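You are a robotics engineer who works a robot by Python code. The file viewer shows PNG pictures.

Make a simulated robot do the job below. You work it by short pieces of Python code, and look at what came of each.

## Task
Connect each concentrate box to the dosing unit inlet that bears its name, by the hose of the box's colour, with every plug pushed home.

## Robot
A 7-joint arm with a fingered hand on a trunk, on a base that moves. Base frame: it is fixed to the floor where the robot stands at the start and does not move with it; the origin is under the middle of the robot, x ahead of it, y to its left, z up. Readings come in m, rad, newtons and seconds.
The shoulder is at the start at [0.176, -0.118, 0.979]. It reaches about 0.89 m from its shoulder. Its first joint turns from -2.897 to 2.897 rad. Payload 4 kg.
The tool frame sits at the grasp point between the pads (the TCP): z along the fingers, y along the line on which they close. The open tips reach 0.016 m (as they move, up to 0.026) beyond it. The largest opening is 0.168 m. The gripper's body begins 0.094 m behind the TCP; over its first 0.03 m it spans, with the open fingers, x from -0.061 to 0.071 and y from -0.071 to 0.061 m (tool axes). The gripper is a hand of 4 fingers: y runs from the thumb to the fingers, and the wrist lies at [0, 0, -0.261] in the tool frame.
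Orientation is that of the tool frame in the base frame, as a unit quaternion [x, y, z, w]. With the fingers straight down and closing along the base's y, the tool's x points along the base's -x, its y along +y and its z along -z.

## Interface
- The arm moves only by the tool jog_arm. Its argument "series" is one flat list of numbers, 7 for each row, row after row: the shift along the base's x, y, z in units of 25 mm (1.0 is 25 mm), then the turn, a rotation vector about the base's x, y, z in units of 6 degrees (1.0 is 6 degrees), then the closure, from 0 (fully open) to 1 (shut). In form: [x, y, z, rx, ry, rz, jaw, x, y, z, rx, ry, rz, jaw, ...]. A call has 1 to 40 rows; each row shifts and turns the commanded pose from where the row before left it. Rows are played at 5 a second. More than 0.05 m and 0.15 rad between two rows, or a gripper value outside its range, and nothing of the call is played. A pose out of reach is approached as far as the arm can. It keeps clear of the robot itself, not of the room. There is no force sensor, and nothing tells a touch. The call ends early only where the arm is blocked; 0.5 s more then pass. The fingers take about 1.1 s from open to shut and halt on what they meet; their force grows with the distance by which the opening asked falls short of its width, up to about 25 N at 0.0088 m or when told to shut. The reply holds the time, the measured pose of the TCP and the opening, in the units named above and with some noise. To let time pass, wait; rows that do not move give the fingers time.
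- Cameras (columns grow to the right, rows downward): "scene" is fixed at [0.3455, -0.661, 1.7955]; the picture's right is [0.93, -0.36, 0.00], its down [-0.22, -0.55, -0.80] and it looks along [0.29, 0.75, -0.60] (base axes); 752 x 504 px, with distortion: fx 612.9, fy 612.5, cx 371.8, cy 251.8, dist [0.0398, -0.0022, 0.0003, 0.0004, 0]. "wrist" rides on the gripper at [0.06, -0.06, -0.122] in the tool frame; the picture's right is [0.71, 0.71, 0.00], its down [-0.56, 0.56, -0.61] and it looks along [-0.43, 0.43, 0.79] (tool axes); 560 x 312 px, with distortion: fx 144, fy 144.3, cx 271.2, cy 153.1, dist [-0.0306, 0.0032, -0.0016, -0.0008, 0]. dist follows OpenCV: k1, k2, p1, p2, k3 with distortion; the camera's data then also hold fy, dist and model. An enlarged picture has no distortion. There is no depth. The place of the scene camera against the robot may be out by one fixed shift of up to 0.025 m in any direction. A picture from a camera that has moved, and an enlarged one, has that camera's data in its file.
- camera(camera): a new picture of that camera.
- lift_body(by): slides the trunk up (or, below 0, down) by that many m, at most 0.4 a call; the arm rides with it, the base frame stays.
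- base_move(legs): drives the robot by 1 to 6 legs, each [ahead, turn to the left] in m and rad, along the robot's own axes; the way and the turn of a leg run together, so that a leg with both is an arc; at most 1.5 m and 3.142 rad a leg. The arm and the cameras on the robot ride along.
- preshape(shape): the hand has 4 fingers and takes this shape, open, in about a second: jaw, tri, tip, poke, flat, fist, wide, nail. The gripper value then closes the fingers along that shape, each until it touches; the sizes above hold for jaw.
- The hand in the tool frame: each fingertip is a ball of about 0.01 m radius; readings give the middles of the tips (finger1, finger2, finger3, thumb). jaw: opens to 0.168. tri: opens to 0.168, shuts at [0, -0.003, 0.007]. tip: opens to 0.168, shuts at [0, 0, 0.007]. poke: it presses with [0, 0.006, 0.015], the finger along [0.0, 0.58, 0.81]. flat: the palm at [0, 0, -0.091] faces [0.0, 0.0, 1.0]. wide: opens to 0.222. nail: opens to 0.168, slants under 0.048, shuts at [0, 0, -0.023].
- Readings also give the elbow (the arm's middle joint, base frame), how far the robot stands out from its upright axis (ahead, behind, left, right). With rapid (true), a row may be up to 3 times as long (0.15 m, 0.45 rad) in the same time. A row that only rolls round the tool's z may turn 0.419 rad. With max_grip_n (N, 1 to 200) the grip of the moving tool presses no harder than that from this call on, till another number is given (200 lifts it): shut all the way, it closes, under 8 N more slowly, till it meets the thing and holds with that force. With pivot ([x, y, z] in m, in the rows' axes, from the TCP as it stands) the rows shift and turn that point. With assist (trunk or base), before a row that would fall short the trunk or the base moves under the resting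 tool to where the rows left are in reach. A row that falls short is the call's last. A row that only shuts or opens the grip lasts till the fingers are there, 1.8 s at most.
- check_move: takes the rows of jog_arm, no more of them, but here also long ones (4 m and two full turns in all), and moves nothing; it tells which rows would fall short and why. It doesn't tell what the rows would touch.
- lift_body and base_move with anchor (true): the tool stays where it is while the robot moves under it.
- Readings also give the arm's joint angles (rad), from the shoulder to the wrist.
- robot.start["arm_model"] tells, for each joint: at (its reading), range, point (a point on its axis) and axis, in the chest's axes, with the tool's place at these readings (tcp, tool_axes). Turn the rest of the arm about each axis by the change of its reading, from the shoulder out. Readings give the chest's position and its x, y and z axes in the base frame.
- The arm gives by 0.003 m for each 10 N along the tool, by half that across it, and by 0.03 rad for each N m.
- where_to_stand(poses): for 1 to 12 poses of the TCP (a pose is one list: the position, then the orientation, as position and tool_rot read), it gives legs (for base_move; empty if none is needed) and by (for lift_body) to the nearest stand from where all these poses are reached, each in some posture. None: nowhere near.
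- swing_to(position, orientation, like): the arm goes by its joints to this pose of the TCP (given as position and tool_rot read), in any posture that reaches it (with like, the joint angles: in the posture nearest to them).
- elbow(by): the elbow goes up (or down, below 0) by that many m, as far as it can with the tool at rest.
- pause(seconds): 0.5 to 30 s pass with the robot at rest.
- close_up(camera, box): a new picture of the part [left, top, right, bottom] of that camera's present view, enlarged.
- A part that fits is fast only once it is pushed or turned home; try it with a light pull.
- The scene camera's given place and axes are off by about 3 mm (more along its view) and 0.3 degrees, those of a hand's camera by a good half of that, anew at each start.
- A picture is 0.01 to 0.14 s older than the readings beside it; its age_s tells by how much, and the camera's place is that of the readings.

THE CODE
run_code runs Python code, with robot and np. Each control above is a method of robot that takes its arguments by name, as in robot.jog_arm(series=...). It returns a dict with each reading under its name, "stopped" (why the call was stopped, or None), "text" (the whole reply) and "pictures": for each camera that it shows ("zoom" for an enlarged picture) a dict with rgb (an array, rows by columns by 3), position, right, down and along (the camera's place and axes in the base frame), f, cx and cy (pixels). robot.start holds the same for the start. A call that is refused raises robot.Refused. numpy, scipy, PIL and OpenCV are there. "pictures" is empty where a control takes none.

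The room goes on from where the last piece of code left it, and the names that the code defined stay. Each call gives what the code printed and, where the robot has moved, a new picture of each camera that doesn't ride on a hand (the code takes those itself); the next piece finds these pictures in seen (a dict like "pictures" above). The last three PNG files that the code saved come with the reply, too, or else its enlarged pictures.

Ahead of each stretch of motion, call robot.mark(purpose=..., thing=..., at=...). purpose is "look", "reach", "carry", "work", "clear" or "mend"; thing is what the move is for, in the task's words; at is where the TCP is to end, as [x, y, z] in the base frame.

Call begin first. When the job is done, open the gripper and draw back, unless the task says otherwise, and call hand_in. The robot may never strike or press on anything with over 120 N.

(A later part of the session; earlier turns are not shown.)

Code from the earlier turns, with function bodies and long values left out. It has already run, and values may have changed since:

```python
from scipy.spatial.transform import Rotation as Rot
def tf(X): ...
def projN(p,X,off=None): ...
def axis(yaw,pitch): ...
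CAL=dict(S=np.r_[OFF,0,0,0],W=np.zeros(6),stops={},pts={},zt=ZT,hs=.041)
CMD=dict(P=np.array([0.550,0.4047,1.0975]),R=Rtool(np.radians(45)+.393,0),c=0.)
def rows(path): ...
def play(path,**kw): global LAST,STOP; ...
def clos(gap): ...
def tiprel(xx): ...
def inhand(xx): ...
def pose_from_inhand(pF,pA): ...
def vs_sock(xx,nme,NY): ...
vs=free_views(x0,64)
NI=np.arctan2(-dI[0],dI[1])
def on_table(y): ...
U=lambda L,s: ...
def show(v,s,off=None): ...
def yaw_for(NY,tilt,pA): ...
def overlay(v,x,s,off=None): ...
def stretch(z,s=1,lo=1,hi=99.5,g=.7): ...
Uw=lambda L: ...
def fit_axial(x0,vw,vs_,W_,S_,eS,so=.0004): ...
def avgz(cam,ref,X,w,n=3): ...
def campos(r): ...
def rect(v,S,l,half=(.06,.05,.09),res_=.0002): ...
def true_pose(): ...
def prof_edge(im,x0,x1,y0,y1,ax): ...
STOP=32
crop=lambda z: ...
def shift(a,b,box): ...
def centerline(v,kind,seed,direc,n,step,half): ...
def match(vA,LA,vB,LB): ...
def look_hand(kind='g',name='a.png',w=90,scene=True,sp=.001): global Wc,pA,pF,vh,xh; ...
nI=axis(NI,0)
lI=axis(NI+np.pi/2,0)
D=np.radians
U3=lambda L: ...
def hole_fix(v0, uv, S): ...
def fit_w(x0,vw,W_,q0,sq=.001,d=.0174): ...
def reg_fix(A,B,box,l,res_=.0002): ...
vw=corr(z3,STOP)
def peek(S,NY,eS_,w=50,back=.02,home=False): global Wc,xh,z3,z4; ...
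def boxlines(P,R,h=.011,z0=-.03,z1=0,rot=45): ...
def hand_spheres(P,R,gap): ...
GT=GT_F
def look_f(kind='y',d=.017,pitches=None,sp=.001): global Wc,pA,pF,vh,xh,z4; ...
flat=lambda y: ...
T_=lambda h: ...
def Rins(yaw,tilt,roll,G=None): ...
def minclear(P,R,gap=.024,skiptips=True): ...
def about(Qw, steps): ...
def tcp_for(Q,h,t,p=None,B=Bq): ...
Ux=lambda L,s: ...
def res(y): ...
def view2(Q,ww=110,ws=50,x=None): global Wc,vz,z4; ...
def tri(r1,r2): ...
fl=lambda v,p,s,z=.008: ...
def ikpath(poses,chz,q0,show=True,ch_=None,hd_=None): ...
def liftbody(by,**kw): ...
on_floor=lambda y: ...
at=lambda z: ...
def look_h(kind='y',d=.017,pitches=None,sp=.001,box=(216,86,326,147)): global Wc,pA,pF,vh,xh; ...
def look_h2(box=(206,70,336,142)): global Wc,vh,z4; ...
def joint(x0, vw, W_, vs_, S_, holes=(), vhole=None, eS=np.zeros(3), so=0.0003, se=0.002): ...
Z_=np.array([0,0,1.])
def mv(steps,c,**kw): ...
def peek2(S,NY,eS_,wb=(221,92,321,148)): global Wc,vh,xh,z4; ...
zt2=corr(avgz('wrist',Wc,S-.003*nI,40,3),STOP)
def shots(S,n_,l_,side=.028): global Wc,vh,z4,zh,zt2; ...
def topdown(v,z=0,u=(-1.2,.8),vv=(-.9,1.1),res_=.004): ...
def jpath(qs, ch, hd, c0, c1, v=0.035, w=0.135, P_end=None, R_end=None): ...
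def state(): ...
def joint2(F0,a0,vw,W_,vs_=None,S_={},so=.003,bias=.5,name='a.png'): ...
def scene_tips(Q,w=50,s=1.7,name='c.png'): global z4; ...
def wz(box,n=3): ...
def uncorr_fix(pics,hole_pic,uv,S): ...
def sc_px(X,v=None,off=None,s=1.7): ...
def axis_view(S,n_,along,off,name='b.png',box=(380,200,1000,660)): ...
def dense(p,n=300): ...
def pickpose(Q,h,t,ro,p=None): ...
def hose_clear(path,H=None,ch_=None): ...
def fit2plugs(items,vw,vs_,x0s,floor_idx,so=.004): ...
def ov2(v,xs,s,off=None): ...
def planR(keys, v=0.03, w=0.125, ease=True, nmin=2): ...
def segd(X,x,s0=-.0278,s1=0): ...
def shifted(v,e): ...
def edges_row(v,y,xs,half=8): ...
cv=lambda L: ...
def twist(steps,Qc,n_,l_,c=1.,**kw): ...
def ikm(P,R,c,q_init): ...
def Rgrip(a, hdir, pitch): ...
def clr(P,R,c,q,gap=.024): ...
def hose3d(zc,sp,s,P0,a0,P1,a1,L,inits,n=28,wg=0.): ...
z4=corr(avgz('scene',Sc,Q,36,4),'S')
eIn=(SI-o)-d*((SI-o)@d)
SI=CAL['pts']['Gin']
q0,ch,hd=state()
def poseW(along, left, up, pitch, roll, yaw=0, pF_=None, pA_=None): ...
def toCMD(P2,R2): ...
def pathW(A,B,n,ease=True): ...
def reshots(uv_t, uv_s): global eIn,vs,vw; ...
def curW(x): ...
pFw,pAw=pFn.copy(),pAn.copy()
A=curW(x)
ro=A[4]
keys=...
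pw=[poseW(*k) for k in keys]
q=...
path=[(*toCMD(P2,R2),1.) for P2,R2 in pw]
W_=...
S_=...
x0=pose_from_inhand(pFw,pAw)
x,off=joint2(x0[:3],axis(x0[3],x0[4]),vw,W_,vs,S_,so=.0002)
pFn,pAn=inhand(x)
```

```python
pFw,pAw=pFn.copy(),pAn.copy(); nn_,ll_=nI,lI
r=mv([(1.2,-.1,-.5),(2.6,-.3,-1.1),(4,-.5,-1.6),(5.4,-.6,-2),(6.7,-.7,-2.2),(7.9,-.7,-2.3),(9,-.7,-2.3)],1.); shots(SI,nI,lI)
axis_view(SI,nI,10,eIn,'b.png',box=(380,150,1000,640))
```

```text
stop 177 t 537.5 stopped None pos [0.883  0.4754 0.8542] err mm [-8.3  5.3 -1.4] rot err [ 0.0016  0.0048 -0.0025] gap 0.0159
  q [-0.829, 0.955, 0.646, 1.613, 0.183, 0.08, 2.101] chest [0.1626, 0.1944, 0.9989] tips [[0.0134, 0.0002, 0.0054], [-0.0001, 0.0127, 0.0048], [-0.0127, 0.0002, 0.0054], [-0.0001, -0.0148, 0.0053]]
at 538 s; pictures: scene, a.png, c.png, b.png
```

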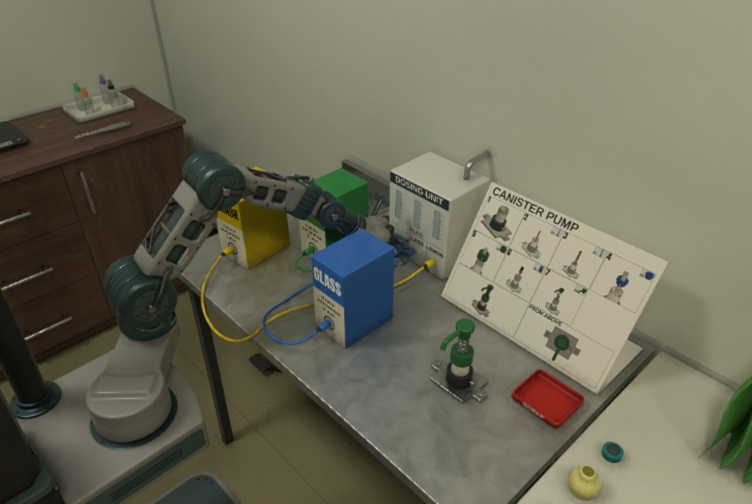

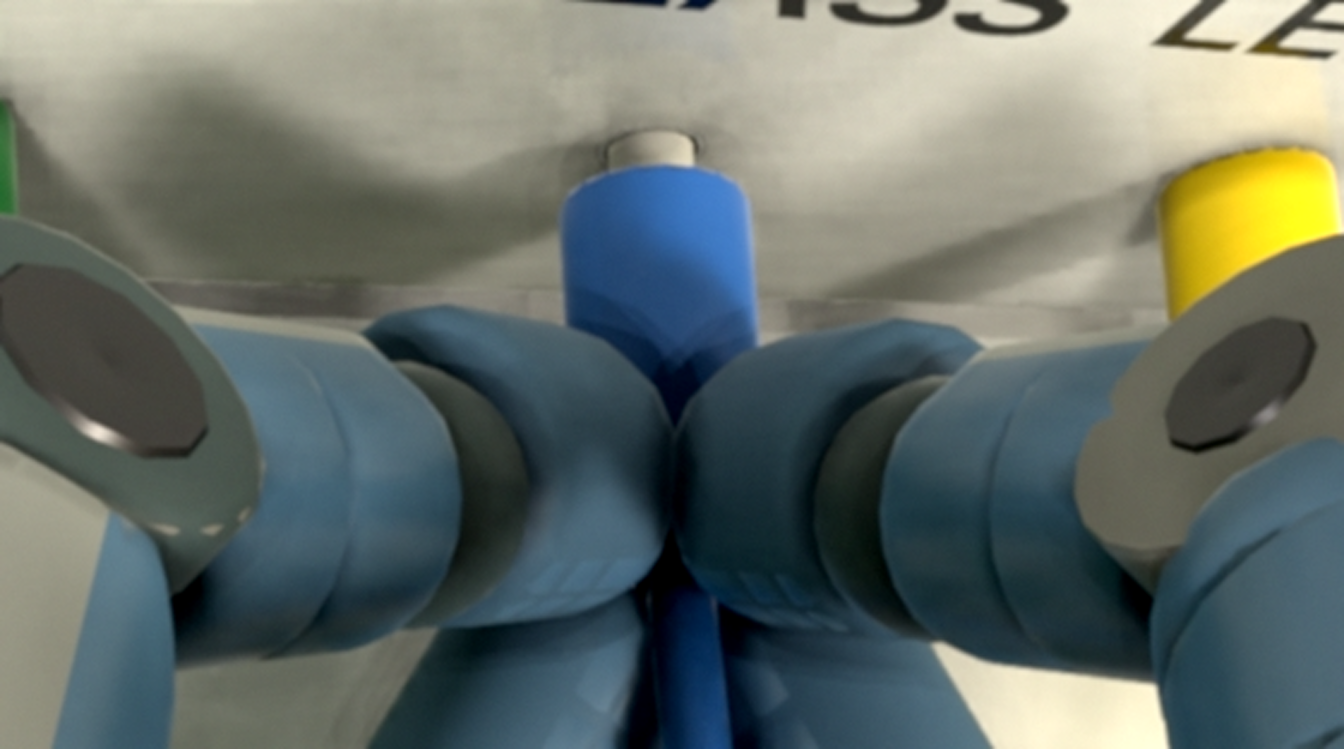

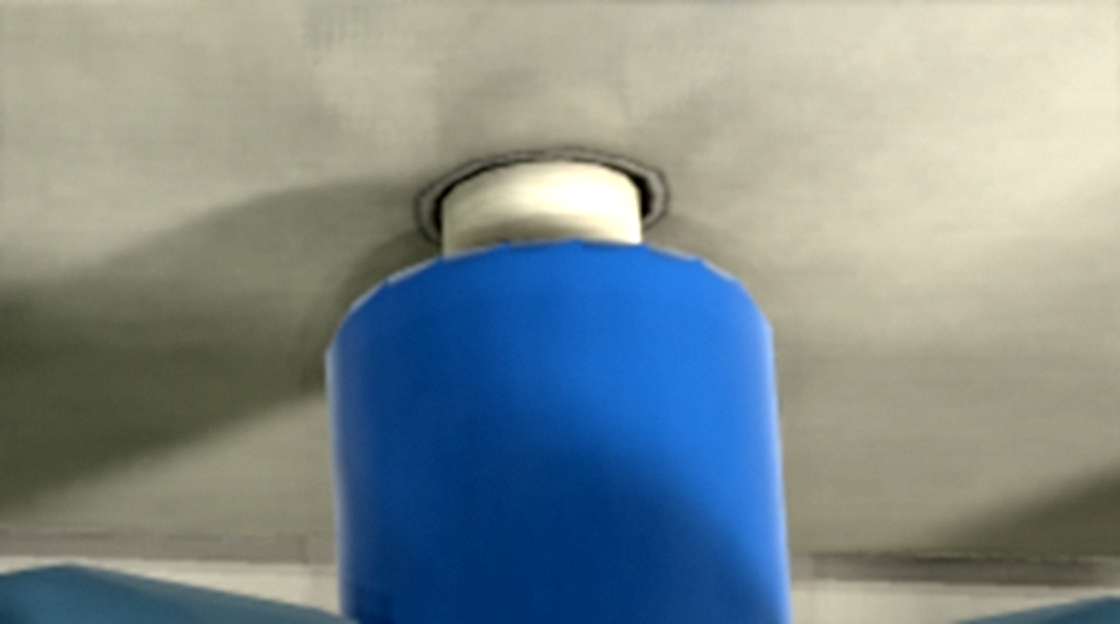

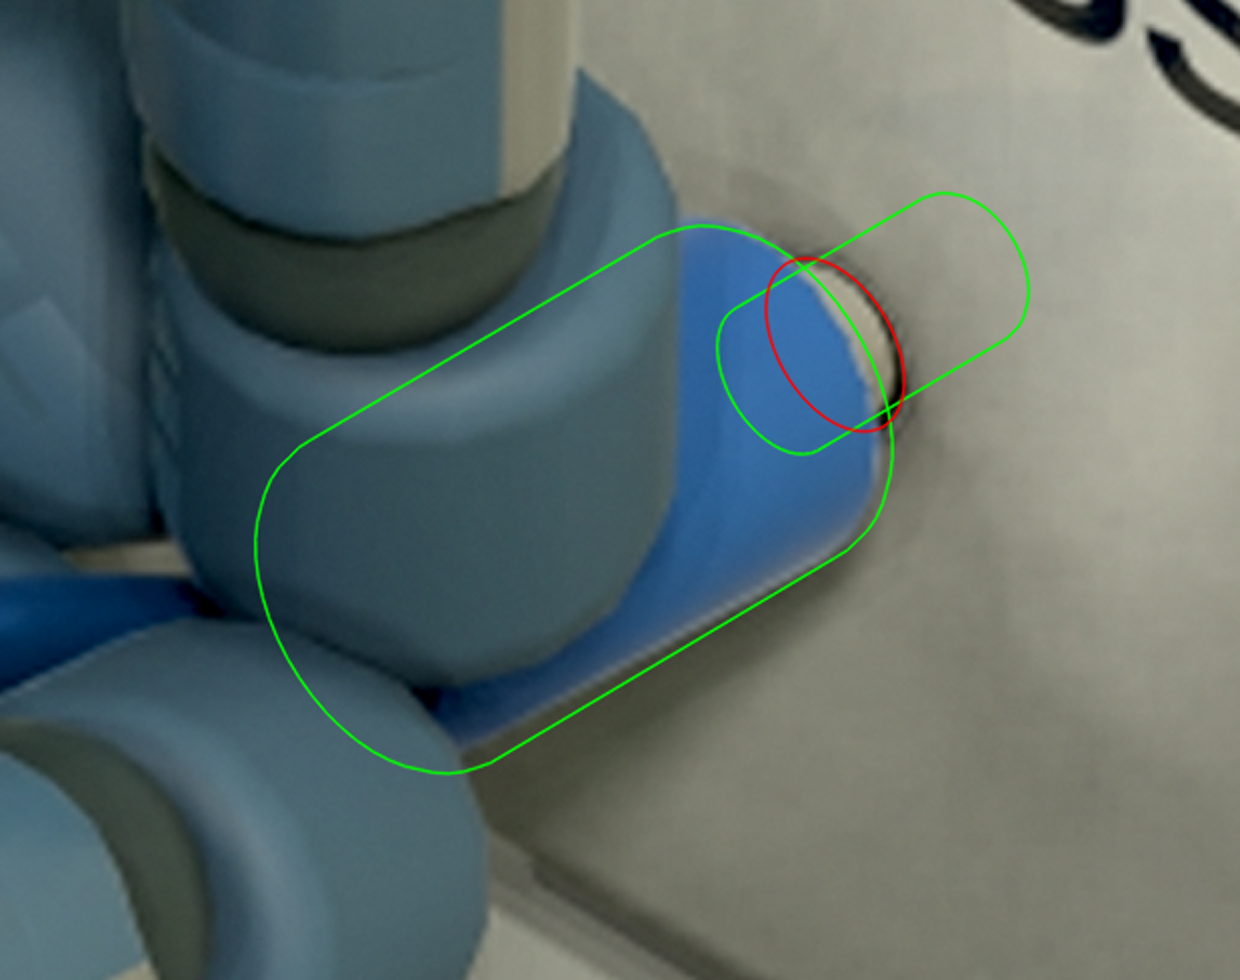

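```python
P,R=true_pose(); print(tf(P),tf(CMD['P']))
Qc=CMD['P']+(SI-.02*nI-P-np.array([-1.6,-2.5,-.7])*1e-3*(0 if STOP in CAL['stops'] else 1))
steps=[(0,0,0,0),(.7,0,0,-2),(1.4,0,0,-4),(2.1,0,-.1,-2),(2.8,0,-.2,1),(3.5,0,-.3,3),(4.2,0,-.3,1),(4.9,0,-.3,-2),(5.5,0,-.3,-3),(6,0,-.3,0)]
path=twist(steps,Qc,nI,lI)
q=state()[0]
for P2,R2,c in path[2::3]:
    q,e,w=clr(P2+(P-CMD['P']),R2,ch,q,gap=.012); print(q.round(2),w)
r=play(path,max_grip_n=12); shots(SI,nI,lI)
axis_view(SI,nI,14,eIn,'b.png',box=(380,150,1000,640))
```

```text
[0.9984 0.1043 0.8546] [1.0028 0.0985 0.8556]
[-0.85  0.94  0.67  1.61  0.26  0.04  2.07] {'blue': (22, 'knuckle'), 'green': (12, 'wrist'), 'du': (19, 'tip'), 'table': (21, 'mid'), 'gplug': (21, 'mid'), 'yplug': (21, 'mid')}
[-0.81  0.96  0.64  1.61  0.13  0.09  2.12] {'blue': (17, 'j7'), 'green': (32, 'wrist'), 'du': (17, 'tip'), 'table': (27, 'mid'), 'gplug': (22, 'mid'), 'yplug': (16, 'mid')}
[-0.84  0.93  0.67  1.59  0.24  0.06  2.08] {'blue': (26, 'knuckle'), 'green': (12, 'wrist'), 'du': (15, 'tip'), 'table': (22, 'mid'), 'gplug': (19, 'mid'), 'yplug': (20, 'mid')}
stop 178 t 540.0 stopped None pos [0.8879 0.4773 0.8543] err mm [-8.9  4.9 -1. ] rot err [ 0.0025  0.0076 -0.0038] gap 0.0146
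  q [-0.813, 0.934, 0.658, 1.592, 0.188, 0.091, 2.103] chest [0.1625, 0.1943, 0.9989] tips [[0.0114, 0.0, 0.003], [0.0004, 0.0143, 0.0055], [-0.0127, -0.0001, 0.0054], [-0.0005, -0.0124, 0.005]]
at 540 s; pictures: scene, a.png, c.png, b.png
```

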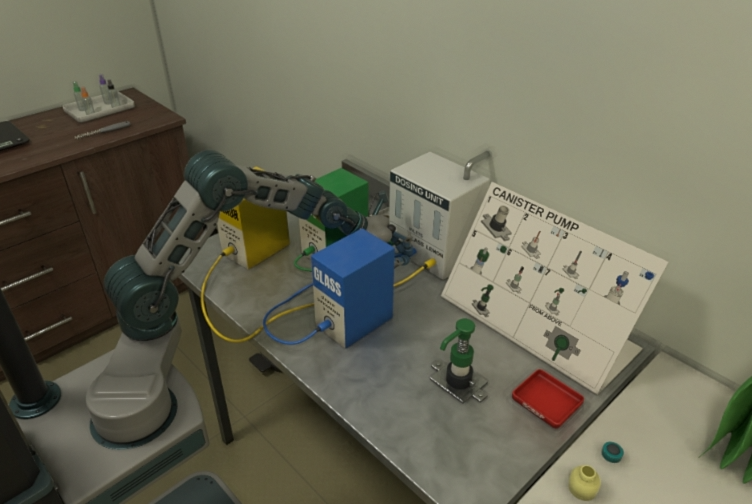

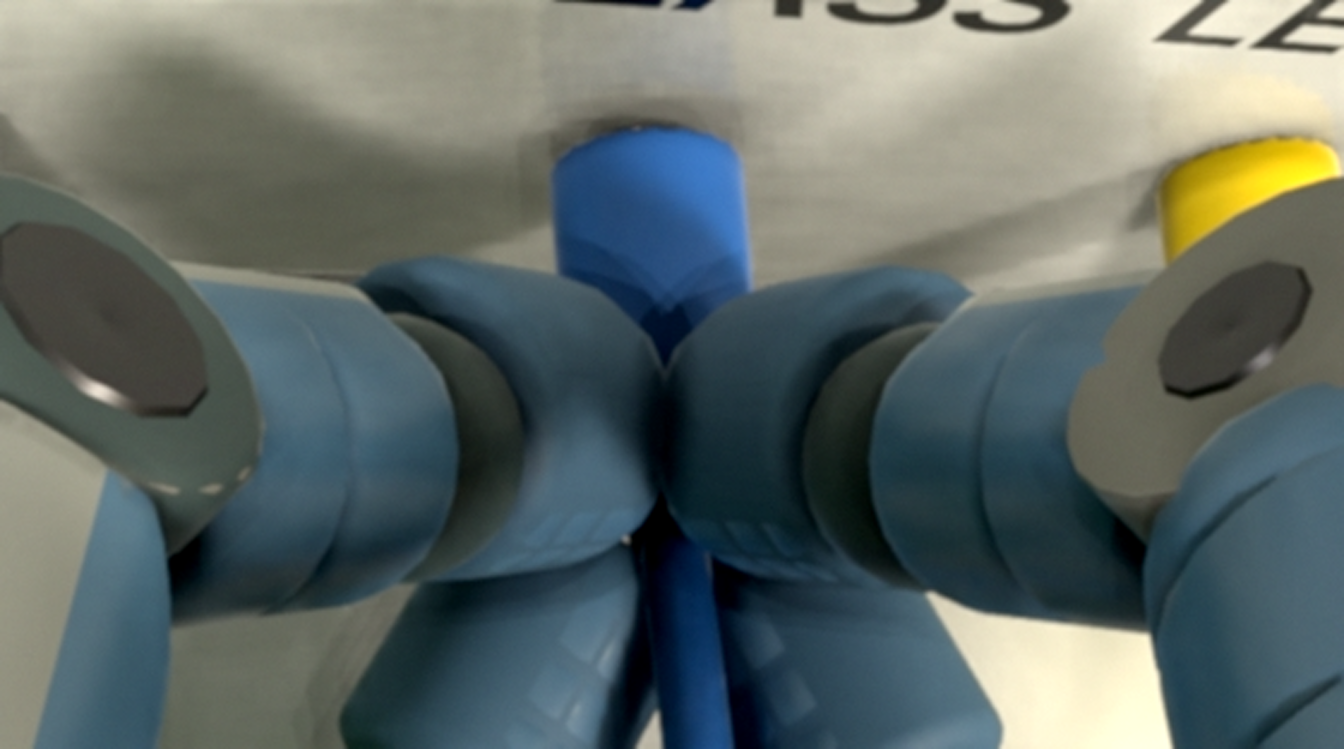

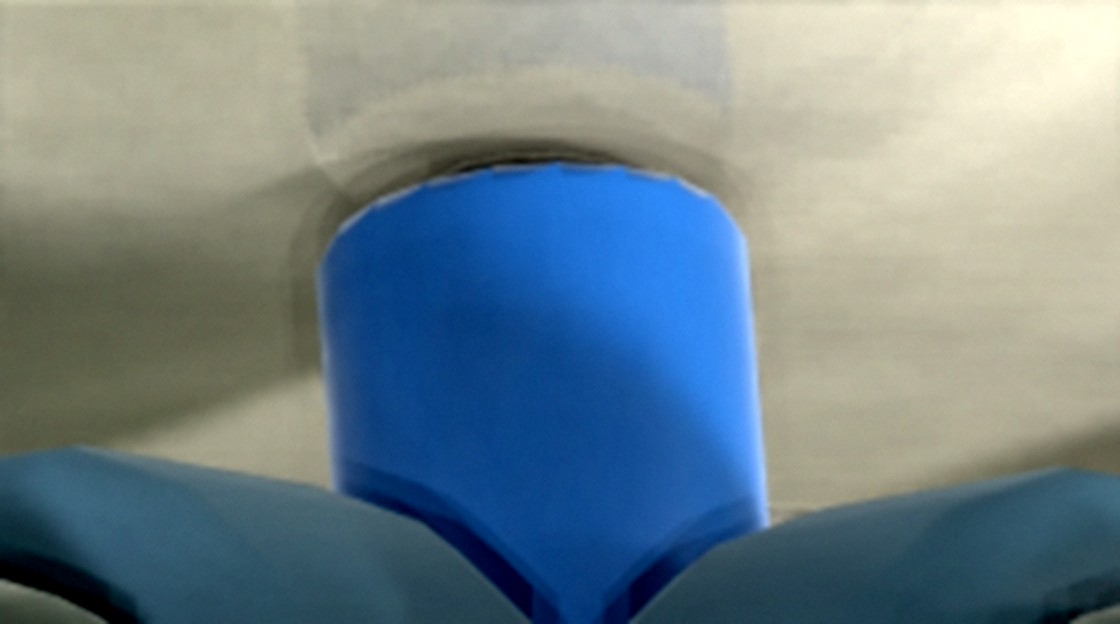

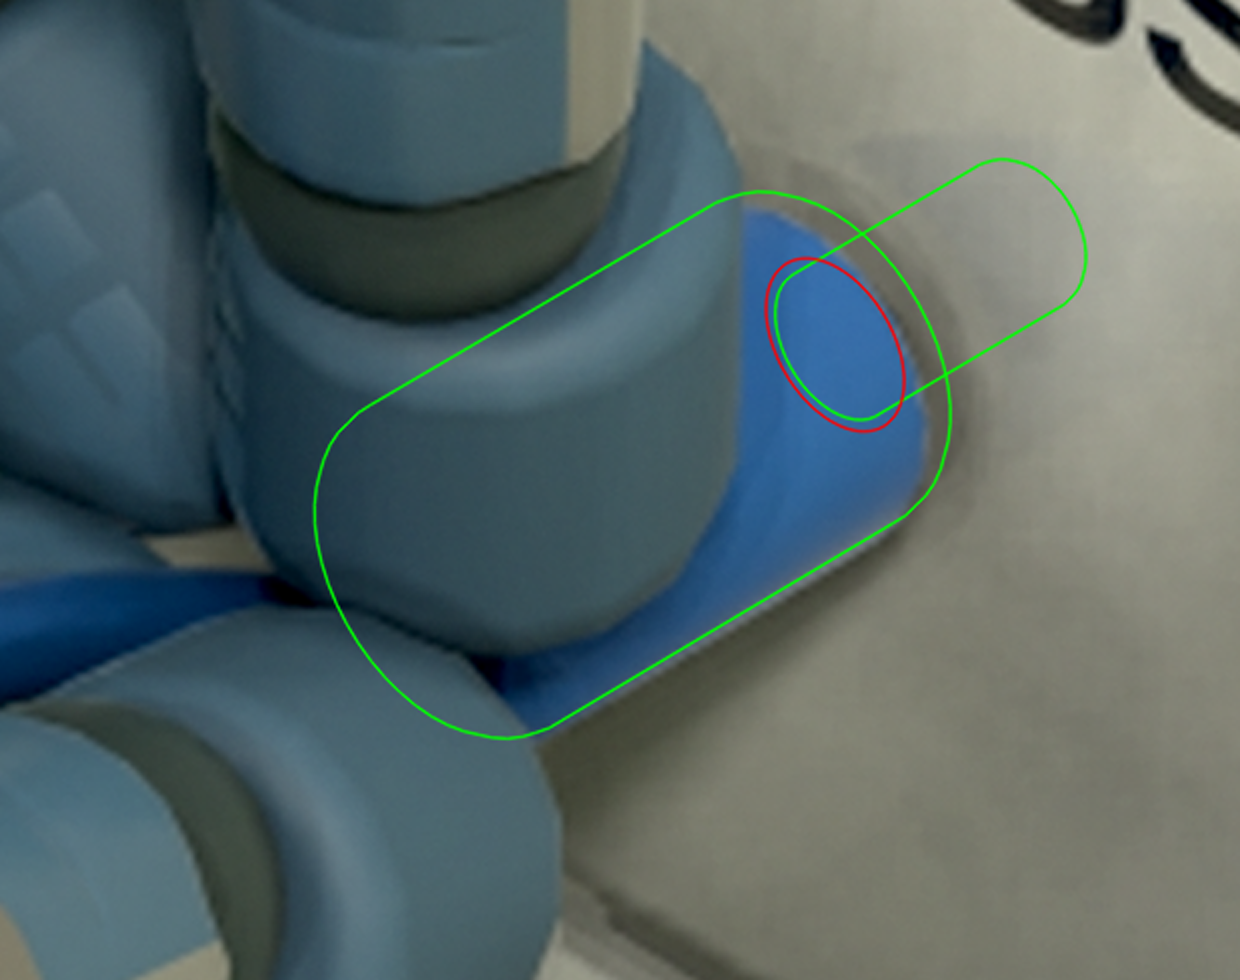

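```python
zA=z4; 
P,R=true_pose(); Qc=CMD['P']+(SI-.02*nI-P-np.array([-1.6,-2.5,-.7])*1e-3)
steps=[(.6,0,0,2),(1.2,0,0,3.5),(1.8,0,0,1),(2.4,0,0,-2),(3,0,0,-3.5),(3.5,0,0,-1.5),(4,0,0,0)]
r=play(twist(steps,Qc,nI,lI)); shots(SI,nI,lI)
axis_view(SI,nI,14,eIn,'b.png',box=(380,150,1000,640))
```

```text
stop 179 t 541.7 stopped None pos [0.8913 0.4775 0.855 ] err mm [-9.2  3.6 -0.3] rot err [-0.0042  0.004  -0.005 ] gap 0.0146
  q [-0.834, 0.955, 0.679, 1.559, 0.195, 0.101, 2.1] chest [0.1621, 0.1943, 0.9986] tips [[0.0114, 0.0, 0.003], [-0.0002, 0.0144, 0.006], [-0.0127, -0.0001, 0.0054], [-0.0005, -0.0124, 0.005]]
at 542 s; pictures: scene, a.png, c.png, b.png
```

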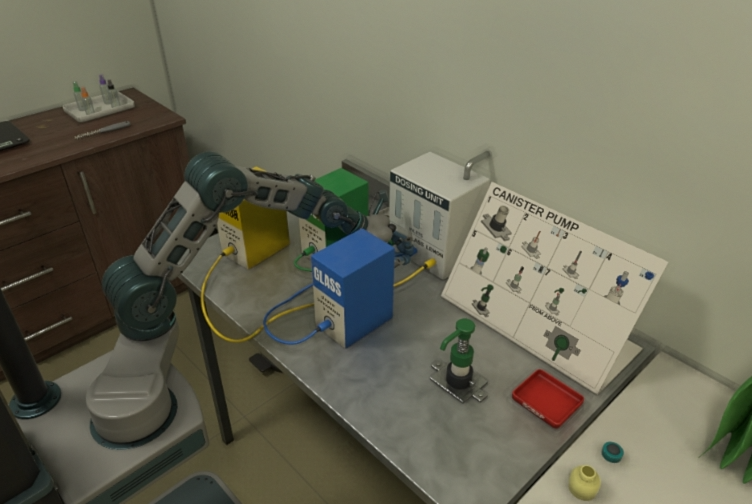

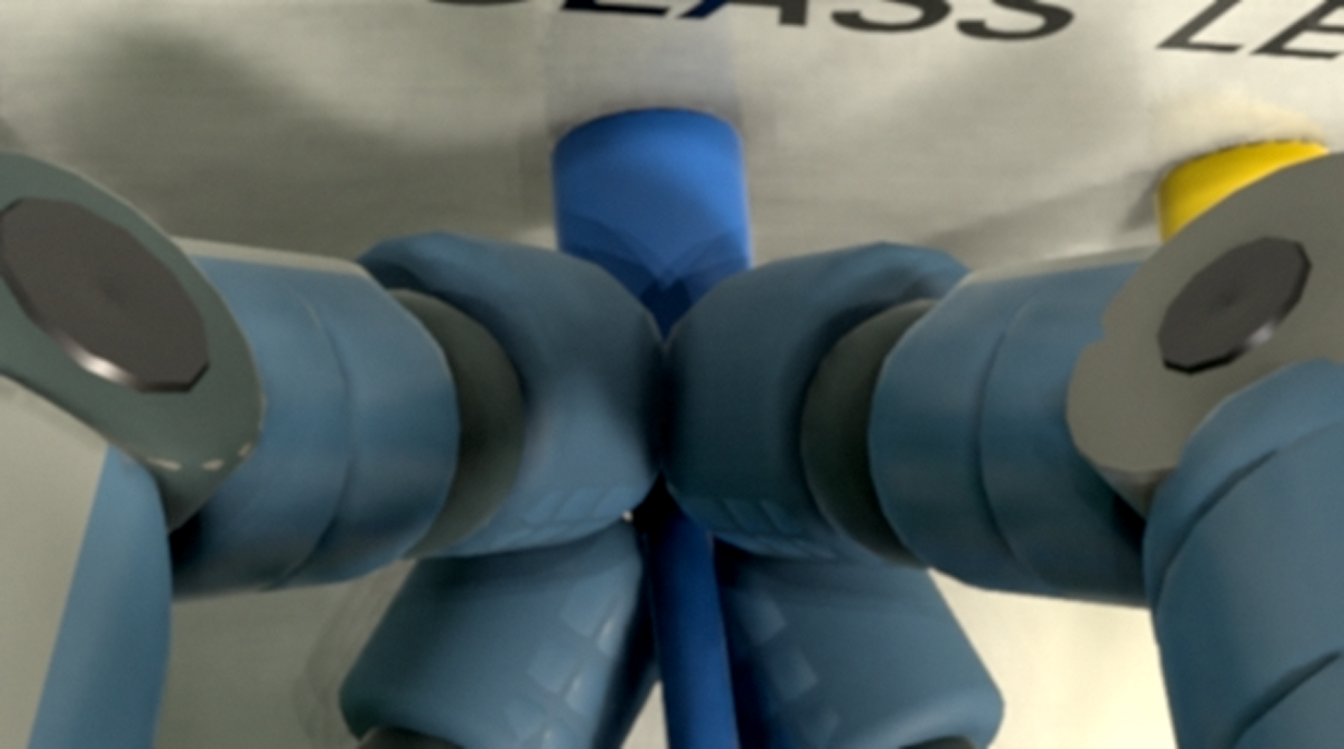

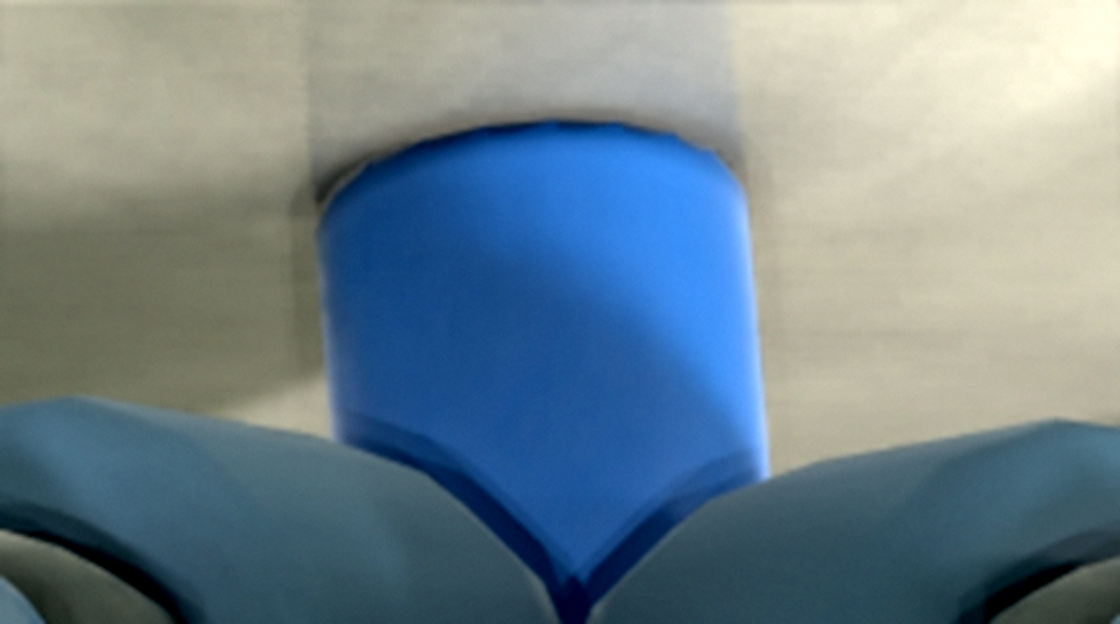

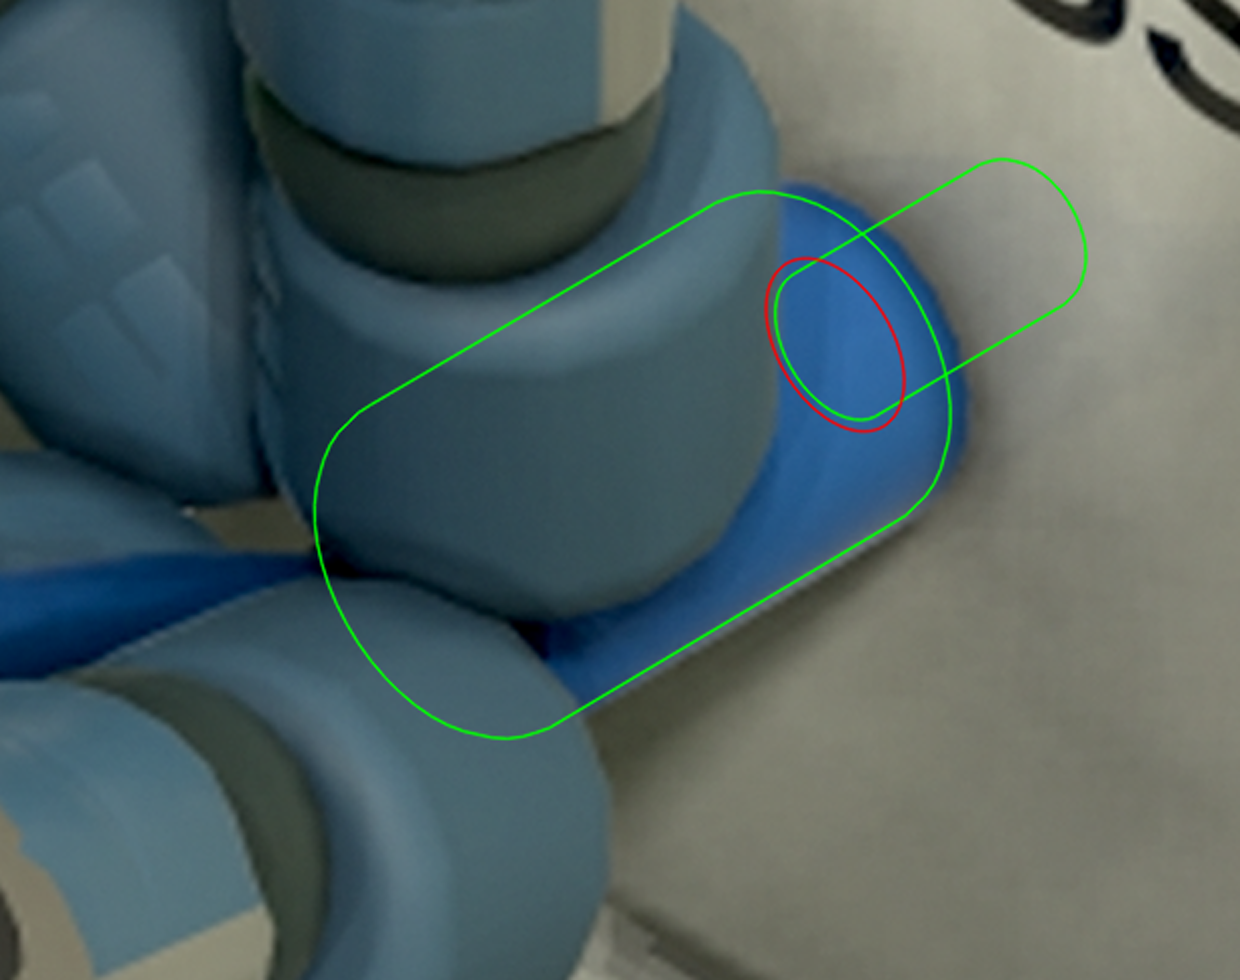

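```python
zB=z4; ztB=zt2
r=mv([(.8,0,0),(1.7,0,0),(2.5,0,0)],1.); shots(SI,nI,lI)
axis_view(SI,nI,15,eIn,'b.png',box=(380,150,1000,640))
def edge_prof(z,S,n_,off):
    # blue-ness along the plug's axis direction in the picture, through the front edge
    im=np.asarray(z['rgb'],float); bl=im[...,2]-im[...,0]; out=[]
    from scipy.ndimage import map_coordinates
    for dz in (-.004,-.002,0,.002):
        s=np.linspace(-.002,.012,141); X=S+np.outer(s,n_)+dz*Z_; uv=projN(z,X,off); p=map_coordinates(bl,[uv[:,1],uv[:,0]],order=1)
        th=(p[:10].mean()+p[-10:].mean())/2; i=np.argmax(p<th); out.append(1e3*(s[i-1]+(s[i]-s[i-1])*(p[i-1]-th)/(p[i-1]-p[i])))
    return np.round(out,2)
for z in (zA,zB,z4): print(edge_prof(z,SI,nI,eIn))
```

```text
stop 180 t 542.4 stopped None pos [0.8917 0.4776 0.8551] err mm [-11.2   2.8  -0.2] rot err [-0.0034  0.0041 -0.0068] gap 0.0147
  q [-0.833, 0.951, 0.679, 1.553, 0.195, 0.108, 2.1] chest [0.1621, 0.1947, 0.9978] tips [[0.0114, 0.0, 0.003], [-0.0002, 0.0144, 0.006], [-0.0127, -0.0001, 0.0054], [-0.0005, -0.0124, 0.005]]
[5.56 4.58 3.65 2.3 ]
[8.55 7.55 6.63 5.29]
[8.57 7.55 6.64 5.29]
at 542 s; pictures: scene, a.png, c.png, b.png
```

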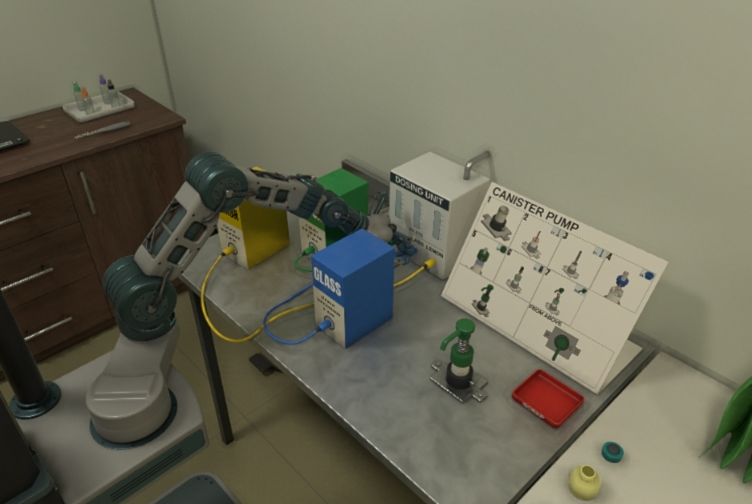

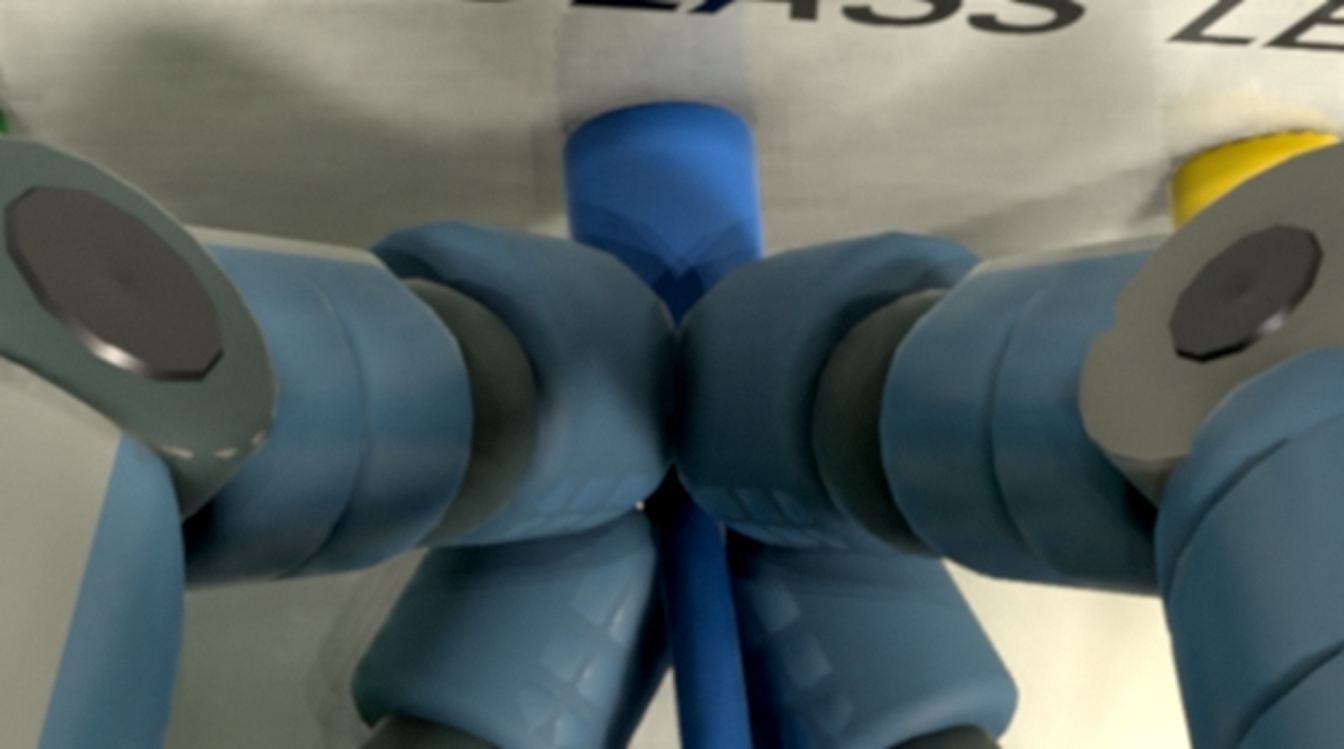

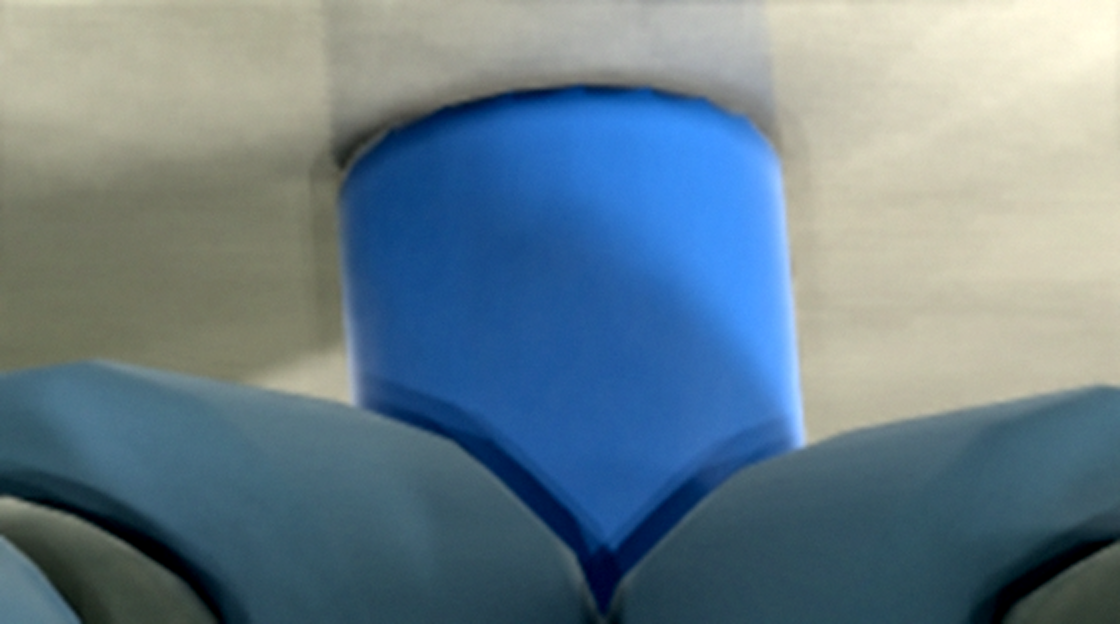

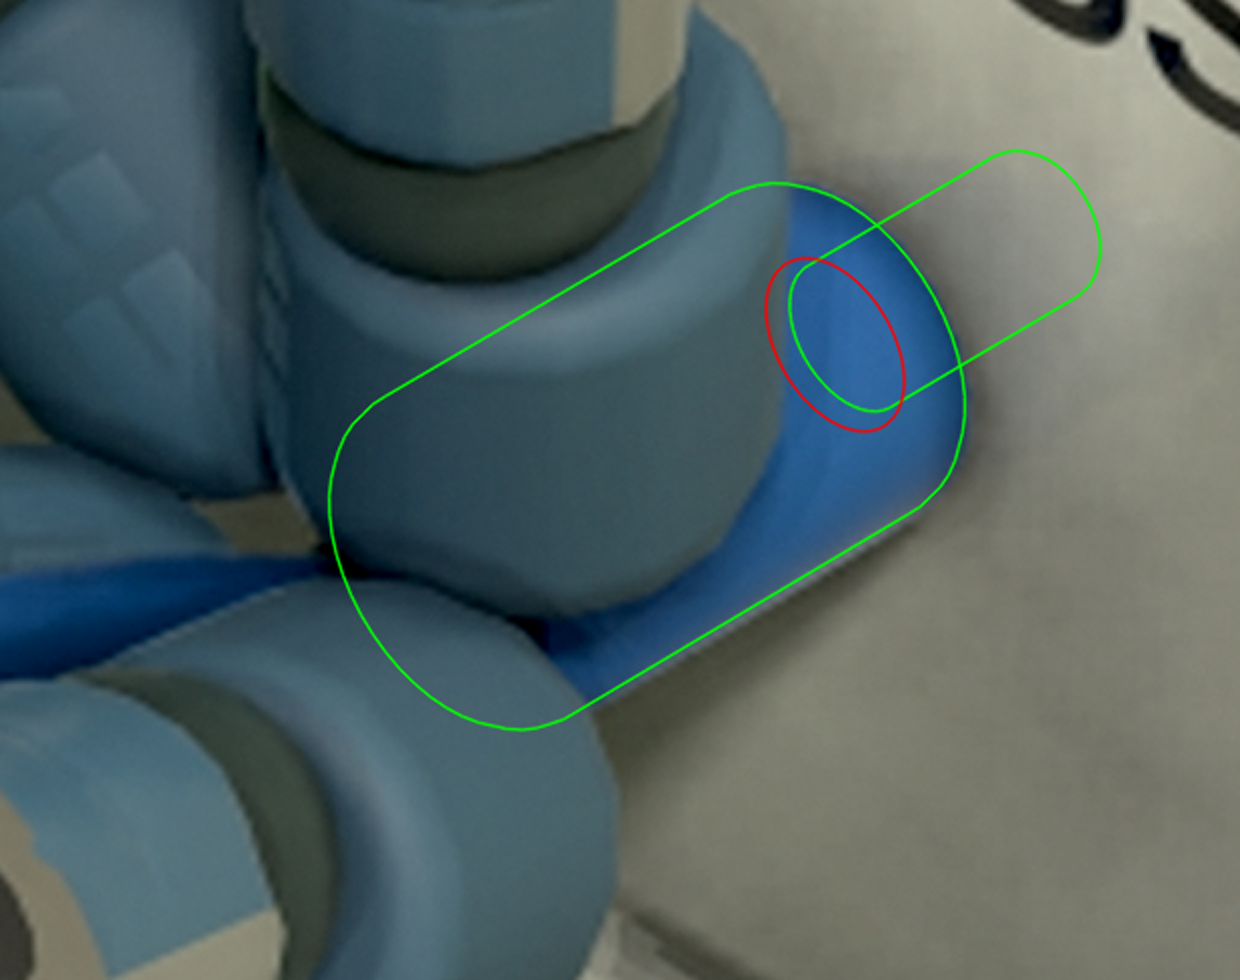

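```python
zC=z4
r=mv([(-2.5,0,0),(-5,0,.2),(-7.5,0,.4),(-9.2,0,.5),(-10.3,0,.5)],1.); shots(SI,nI,lI)
axis_view(SI,nI,15,eIn,'b.png',box=(380,150,1000,640))
for z in (zC,z4): print(edge_prof(z,SI,nI,eIn))
```

```text
stop 181 t 543.8 stopped None pos [0.89   0.4775 0.8552] err mm [-3.3  6.5 -0.6] rot err [-0.0003 -0.0009 -0.0058] gap 0.0141
  q [-0.84, 0.965, 0.668, 1.578, 0.187, 0.086, 2.1] chest [0.1631, 0.1949, 0.9964] tips [[0.0114, 0.0, 0.003], [-0.0002, 0.0144, 0.006], [-0.0127, -0.0001, 0.0054], [-0.0005, -0.0124, 0.005]]
[8.57 7.55 6.64 5.29]
[8.56 7.55 6.64 5.27]
at 544 s; pictures: scene, a.png, c.png, b.png
```

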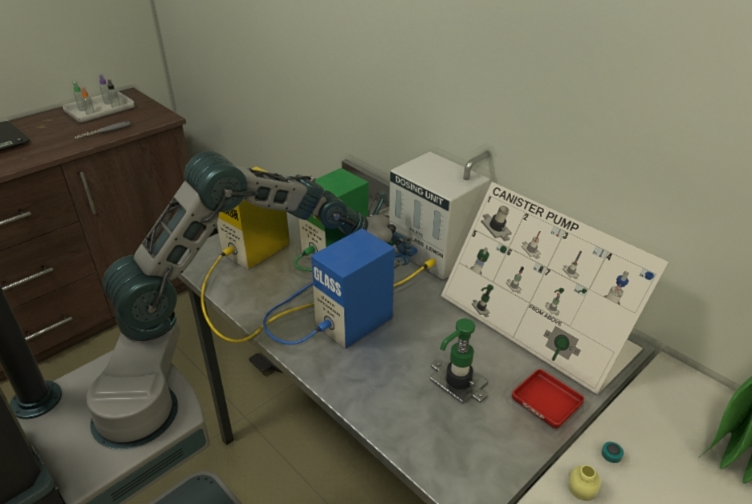

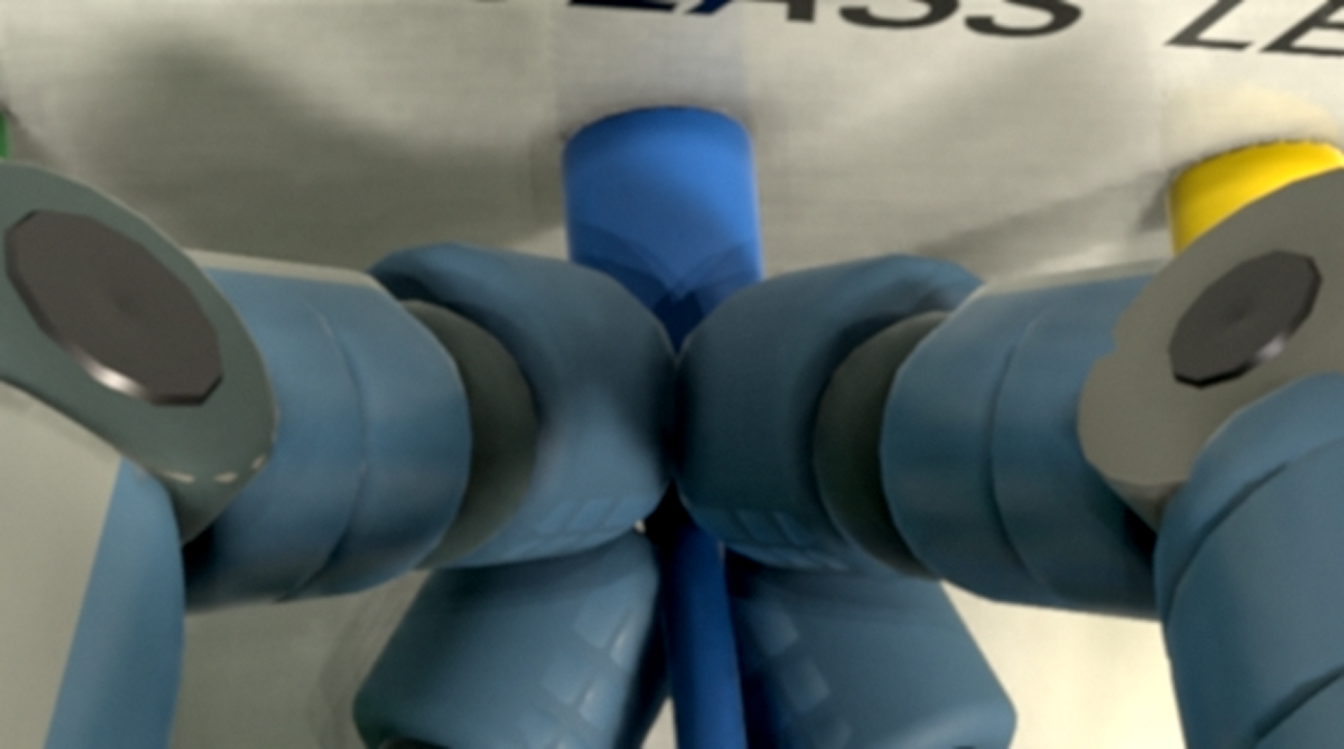

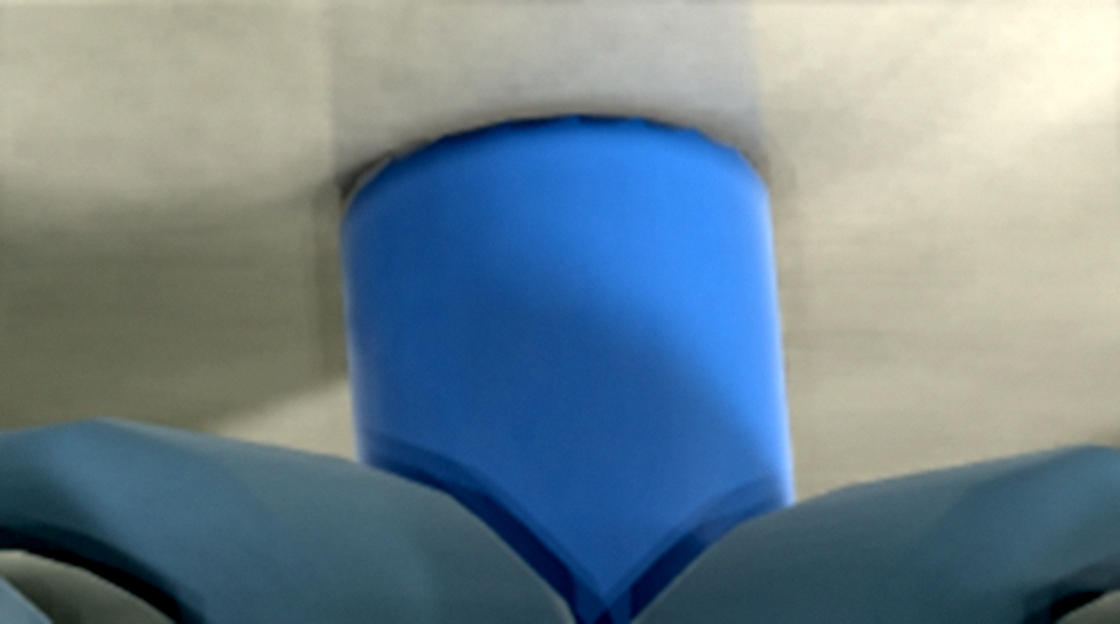

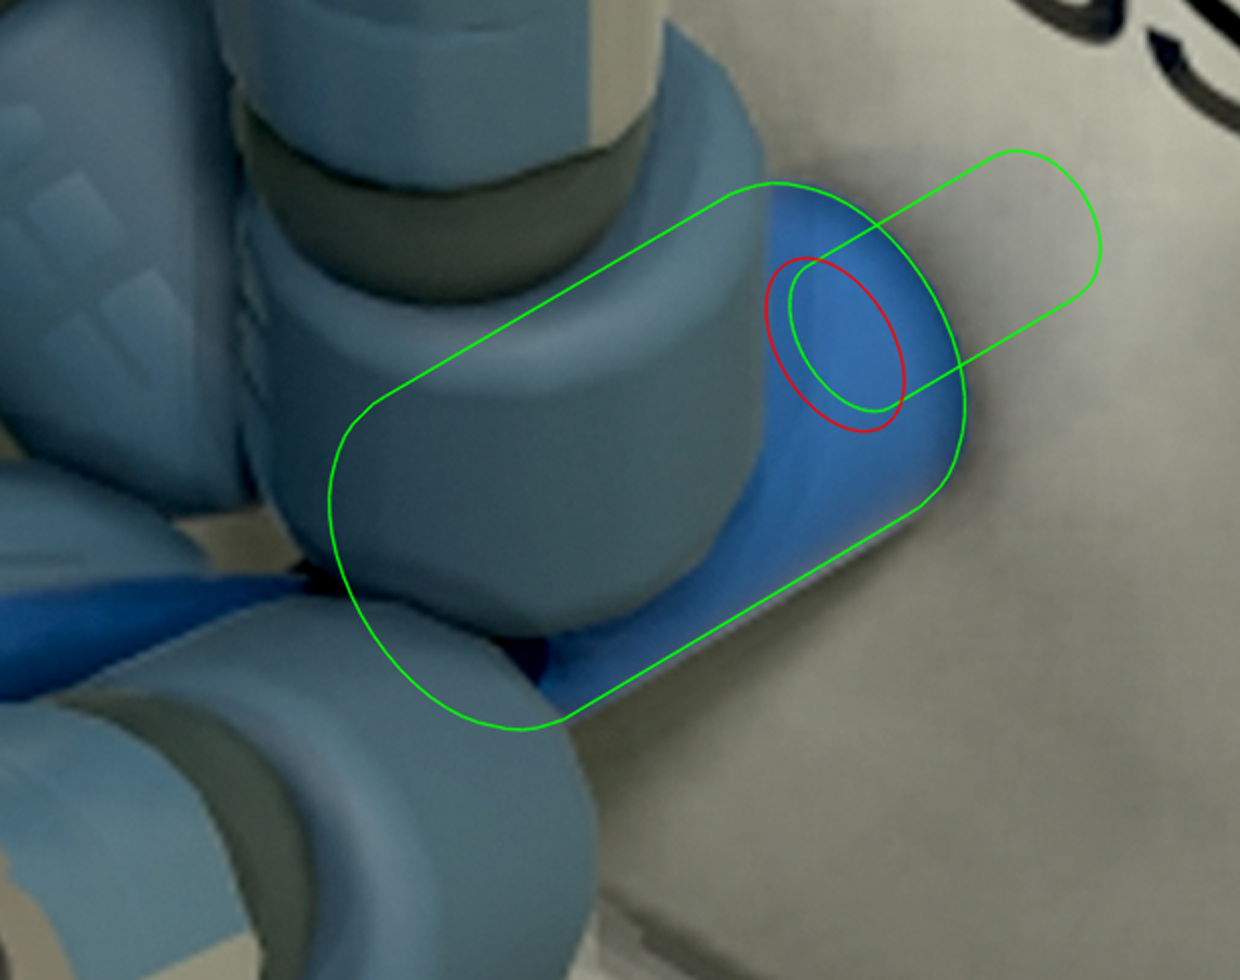

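```python
q0,ch,hd=state()
offT=np.array([-4.6,5.1,-3.])*1e-3+np.array([-1.2,-2.,-.5])*1e-3   # true - CMD without load
P0,R0=CMD['P'].copy(),CMD['R'].copy()
e_=Rot.from_matrix(R0@GT).as_euler('ZXY'); print(np.degrees(e_),tf(P0))
tl,ro,yw=-e_[2],e_[1],e_[0]
def K(al,le,up,t,r_,gap,y=None): return (P0+1e-3*(al*nI+le*lI+up*Z_),Rins(yw if y is None else y,D(t),D(r_)),clos(gap))
t0,r0=np.degrees(tl),np.degrees(ro)
rel=[K(1.5,0,0,t0,r0,.018),K(1,0,1,t0,r0,.027),K(0,0,3,t0-1,r0,.033),K(-2,0,9,t0-3,r0,.036),K(-5,1,19,t0-6,r0+1,.038),K(-9,3,32,t0-10,r0+2,.040),K(-12,5,42,t0-13,r0+3,.040)]
q=q0
for P2,R2,c in rel:
    q,e,w=clr(P2+offT,R2,ch,q,gap=.168*(1-c)); print(tf(P2).round(3),q.round(2),w)
hose_clear([(P2+offT,R2,c) for P2,R2,c in rel])
# finger room against the seated plug and its hose
Hb=np.array([SI-s*nI for s in np.linspace(0.002,.10,50)]); rr=np.where(np.linspace(0.002,.10,50)<.028,.0087,.004)
for P2,R2,c in rel:
    S=hand_spheres(P2+offT,R2,.168*(1-c)); print([round(1e3*((np.linalg.norm(Hb-X,axis=1)-rr).min()-r_)) for nm,X,r_ in S if nm in('tip','mid')])
print(len(rows(rel))//7)
```

```text
[ 17.5411 -17.2975 -44.6881] [1.005  0.0985 0.8558]
[1.007 0.099 0.856] [-0.84  0.97  0.66  1.59  0.18  0.08  2.09] {'blue': (23, 'j7'), 'green': (22, 'wrist'), 'du': (15, 'tip'), 'table': (22, 'mid'), 'gplug': (20, 'mid'), 'yplug': (16, 'mid')}
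[1.006 0.099 0.857] [-0.84  0.97  0.66  1.59  0.18  0.08  2.09] {'blue': (23, 'j7'), 'green': (23, 'wrist'), 'du': (13, 'tip'), 'table': (20, 'tip'), 'gplug': (20, 'mid'), 'yplug': (16, 'mid')}
[1.005 0.099 0.859] [-0.83  0.96  0.66  1.58  0.19  0.11  2.09] {'blue': (23, 'knuckle'), 'green': (23, 'wrist'), 'du': (12, 'tip'), 'table': (20, 'tip'), 'gplug': (21, 'mid'), 'yplug': (19, 'mid')}
[1.003 0.099 0.865] [-0.82  0.94  0.64  1.55  0.2   0.19  2.09] {'blue': (24, 'knuckle'), 'green': (26, 'wrist'), 'du': (13, 'tip'), 'table': (26, 'tip'), 'gplug': (26, 'mid'), 'yplug': (23, 'tip')}
[1.    0.1   0.875] [-0.8   0.91  0.62  1.51  0.21  0.3   2.09] {'blue': (24, 'knuckle'), 'du': (15, 'tip'), 'gplug': (32, 'tip'), 'yplug': (27, 'tip')}
[0.996 0.102 0.888] [-0.77  0.87  0.61  1.44  0.23  0.45  2.09] {'blue': (26, 'knuckle'), 'du': (18, 'tip')}
[0.993 0.104 0.898] [-0.74  0.83  0.61  1.38  0.25  0.57  2.08] {'blue': (27, 'knuckle'), 'du': (18, 'mid')}
hose clearance (np.float64(0.03074620444257386), 'mid', 0, array([0.95, 0.05, 0.82]))
[0, 1, 2, -1, 56, 21, 30, 54]
[5, 4, 5, 3, 57, 22, 31, 56]
[9, 6, 6, 6, 60, 24, 31, 58]
[15, 8, 5, 10, 66, 28, 31, 62]
[24, 11, 5, 18, 75, 36, 36, 69]
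[35, 19, 14, 29, 86, 48, 46, 80]
[43, 27, 23, 38, 94, 58, 56, 89]
7
at 544 s; pictures: none, as the robot has not moved
```

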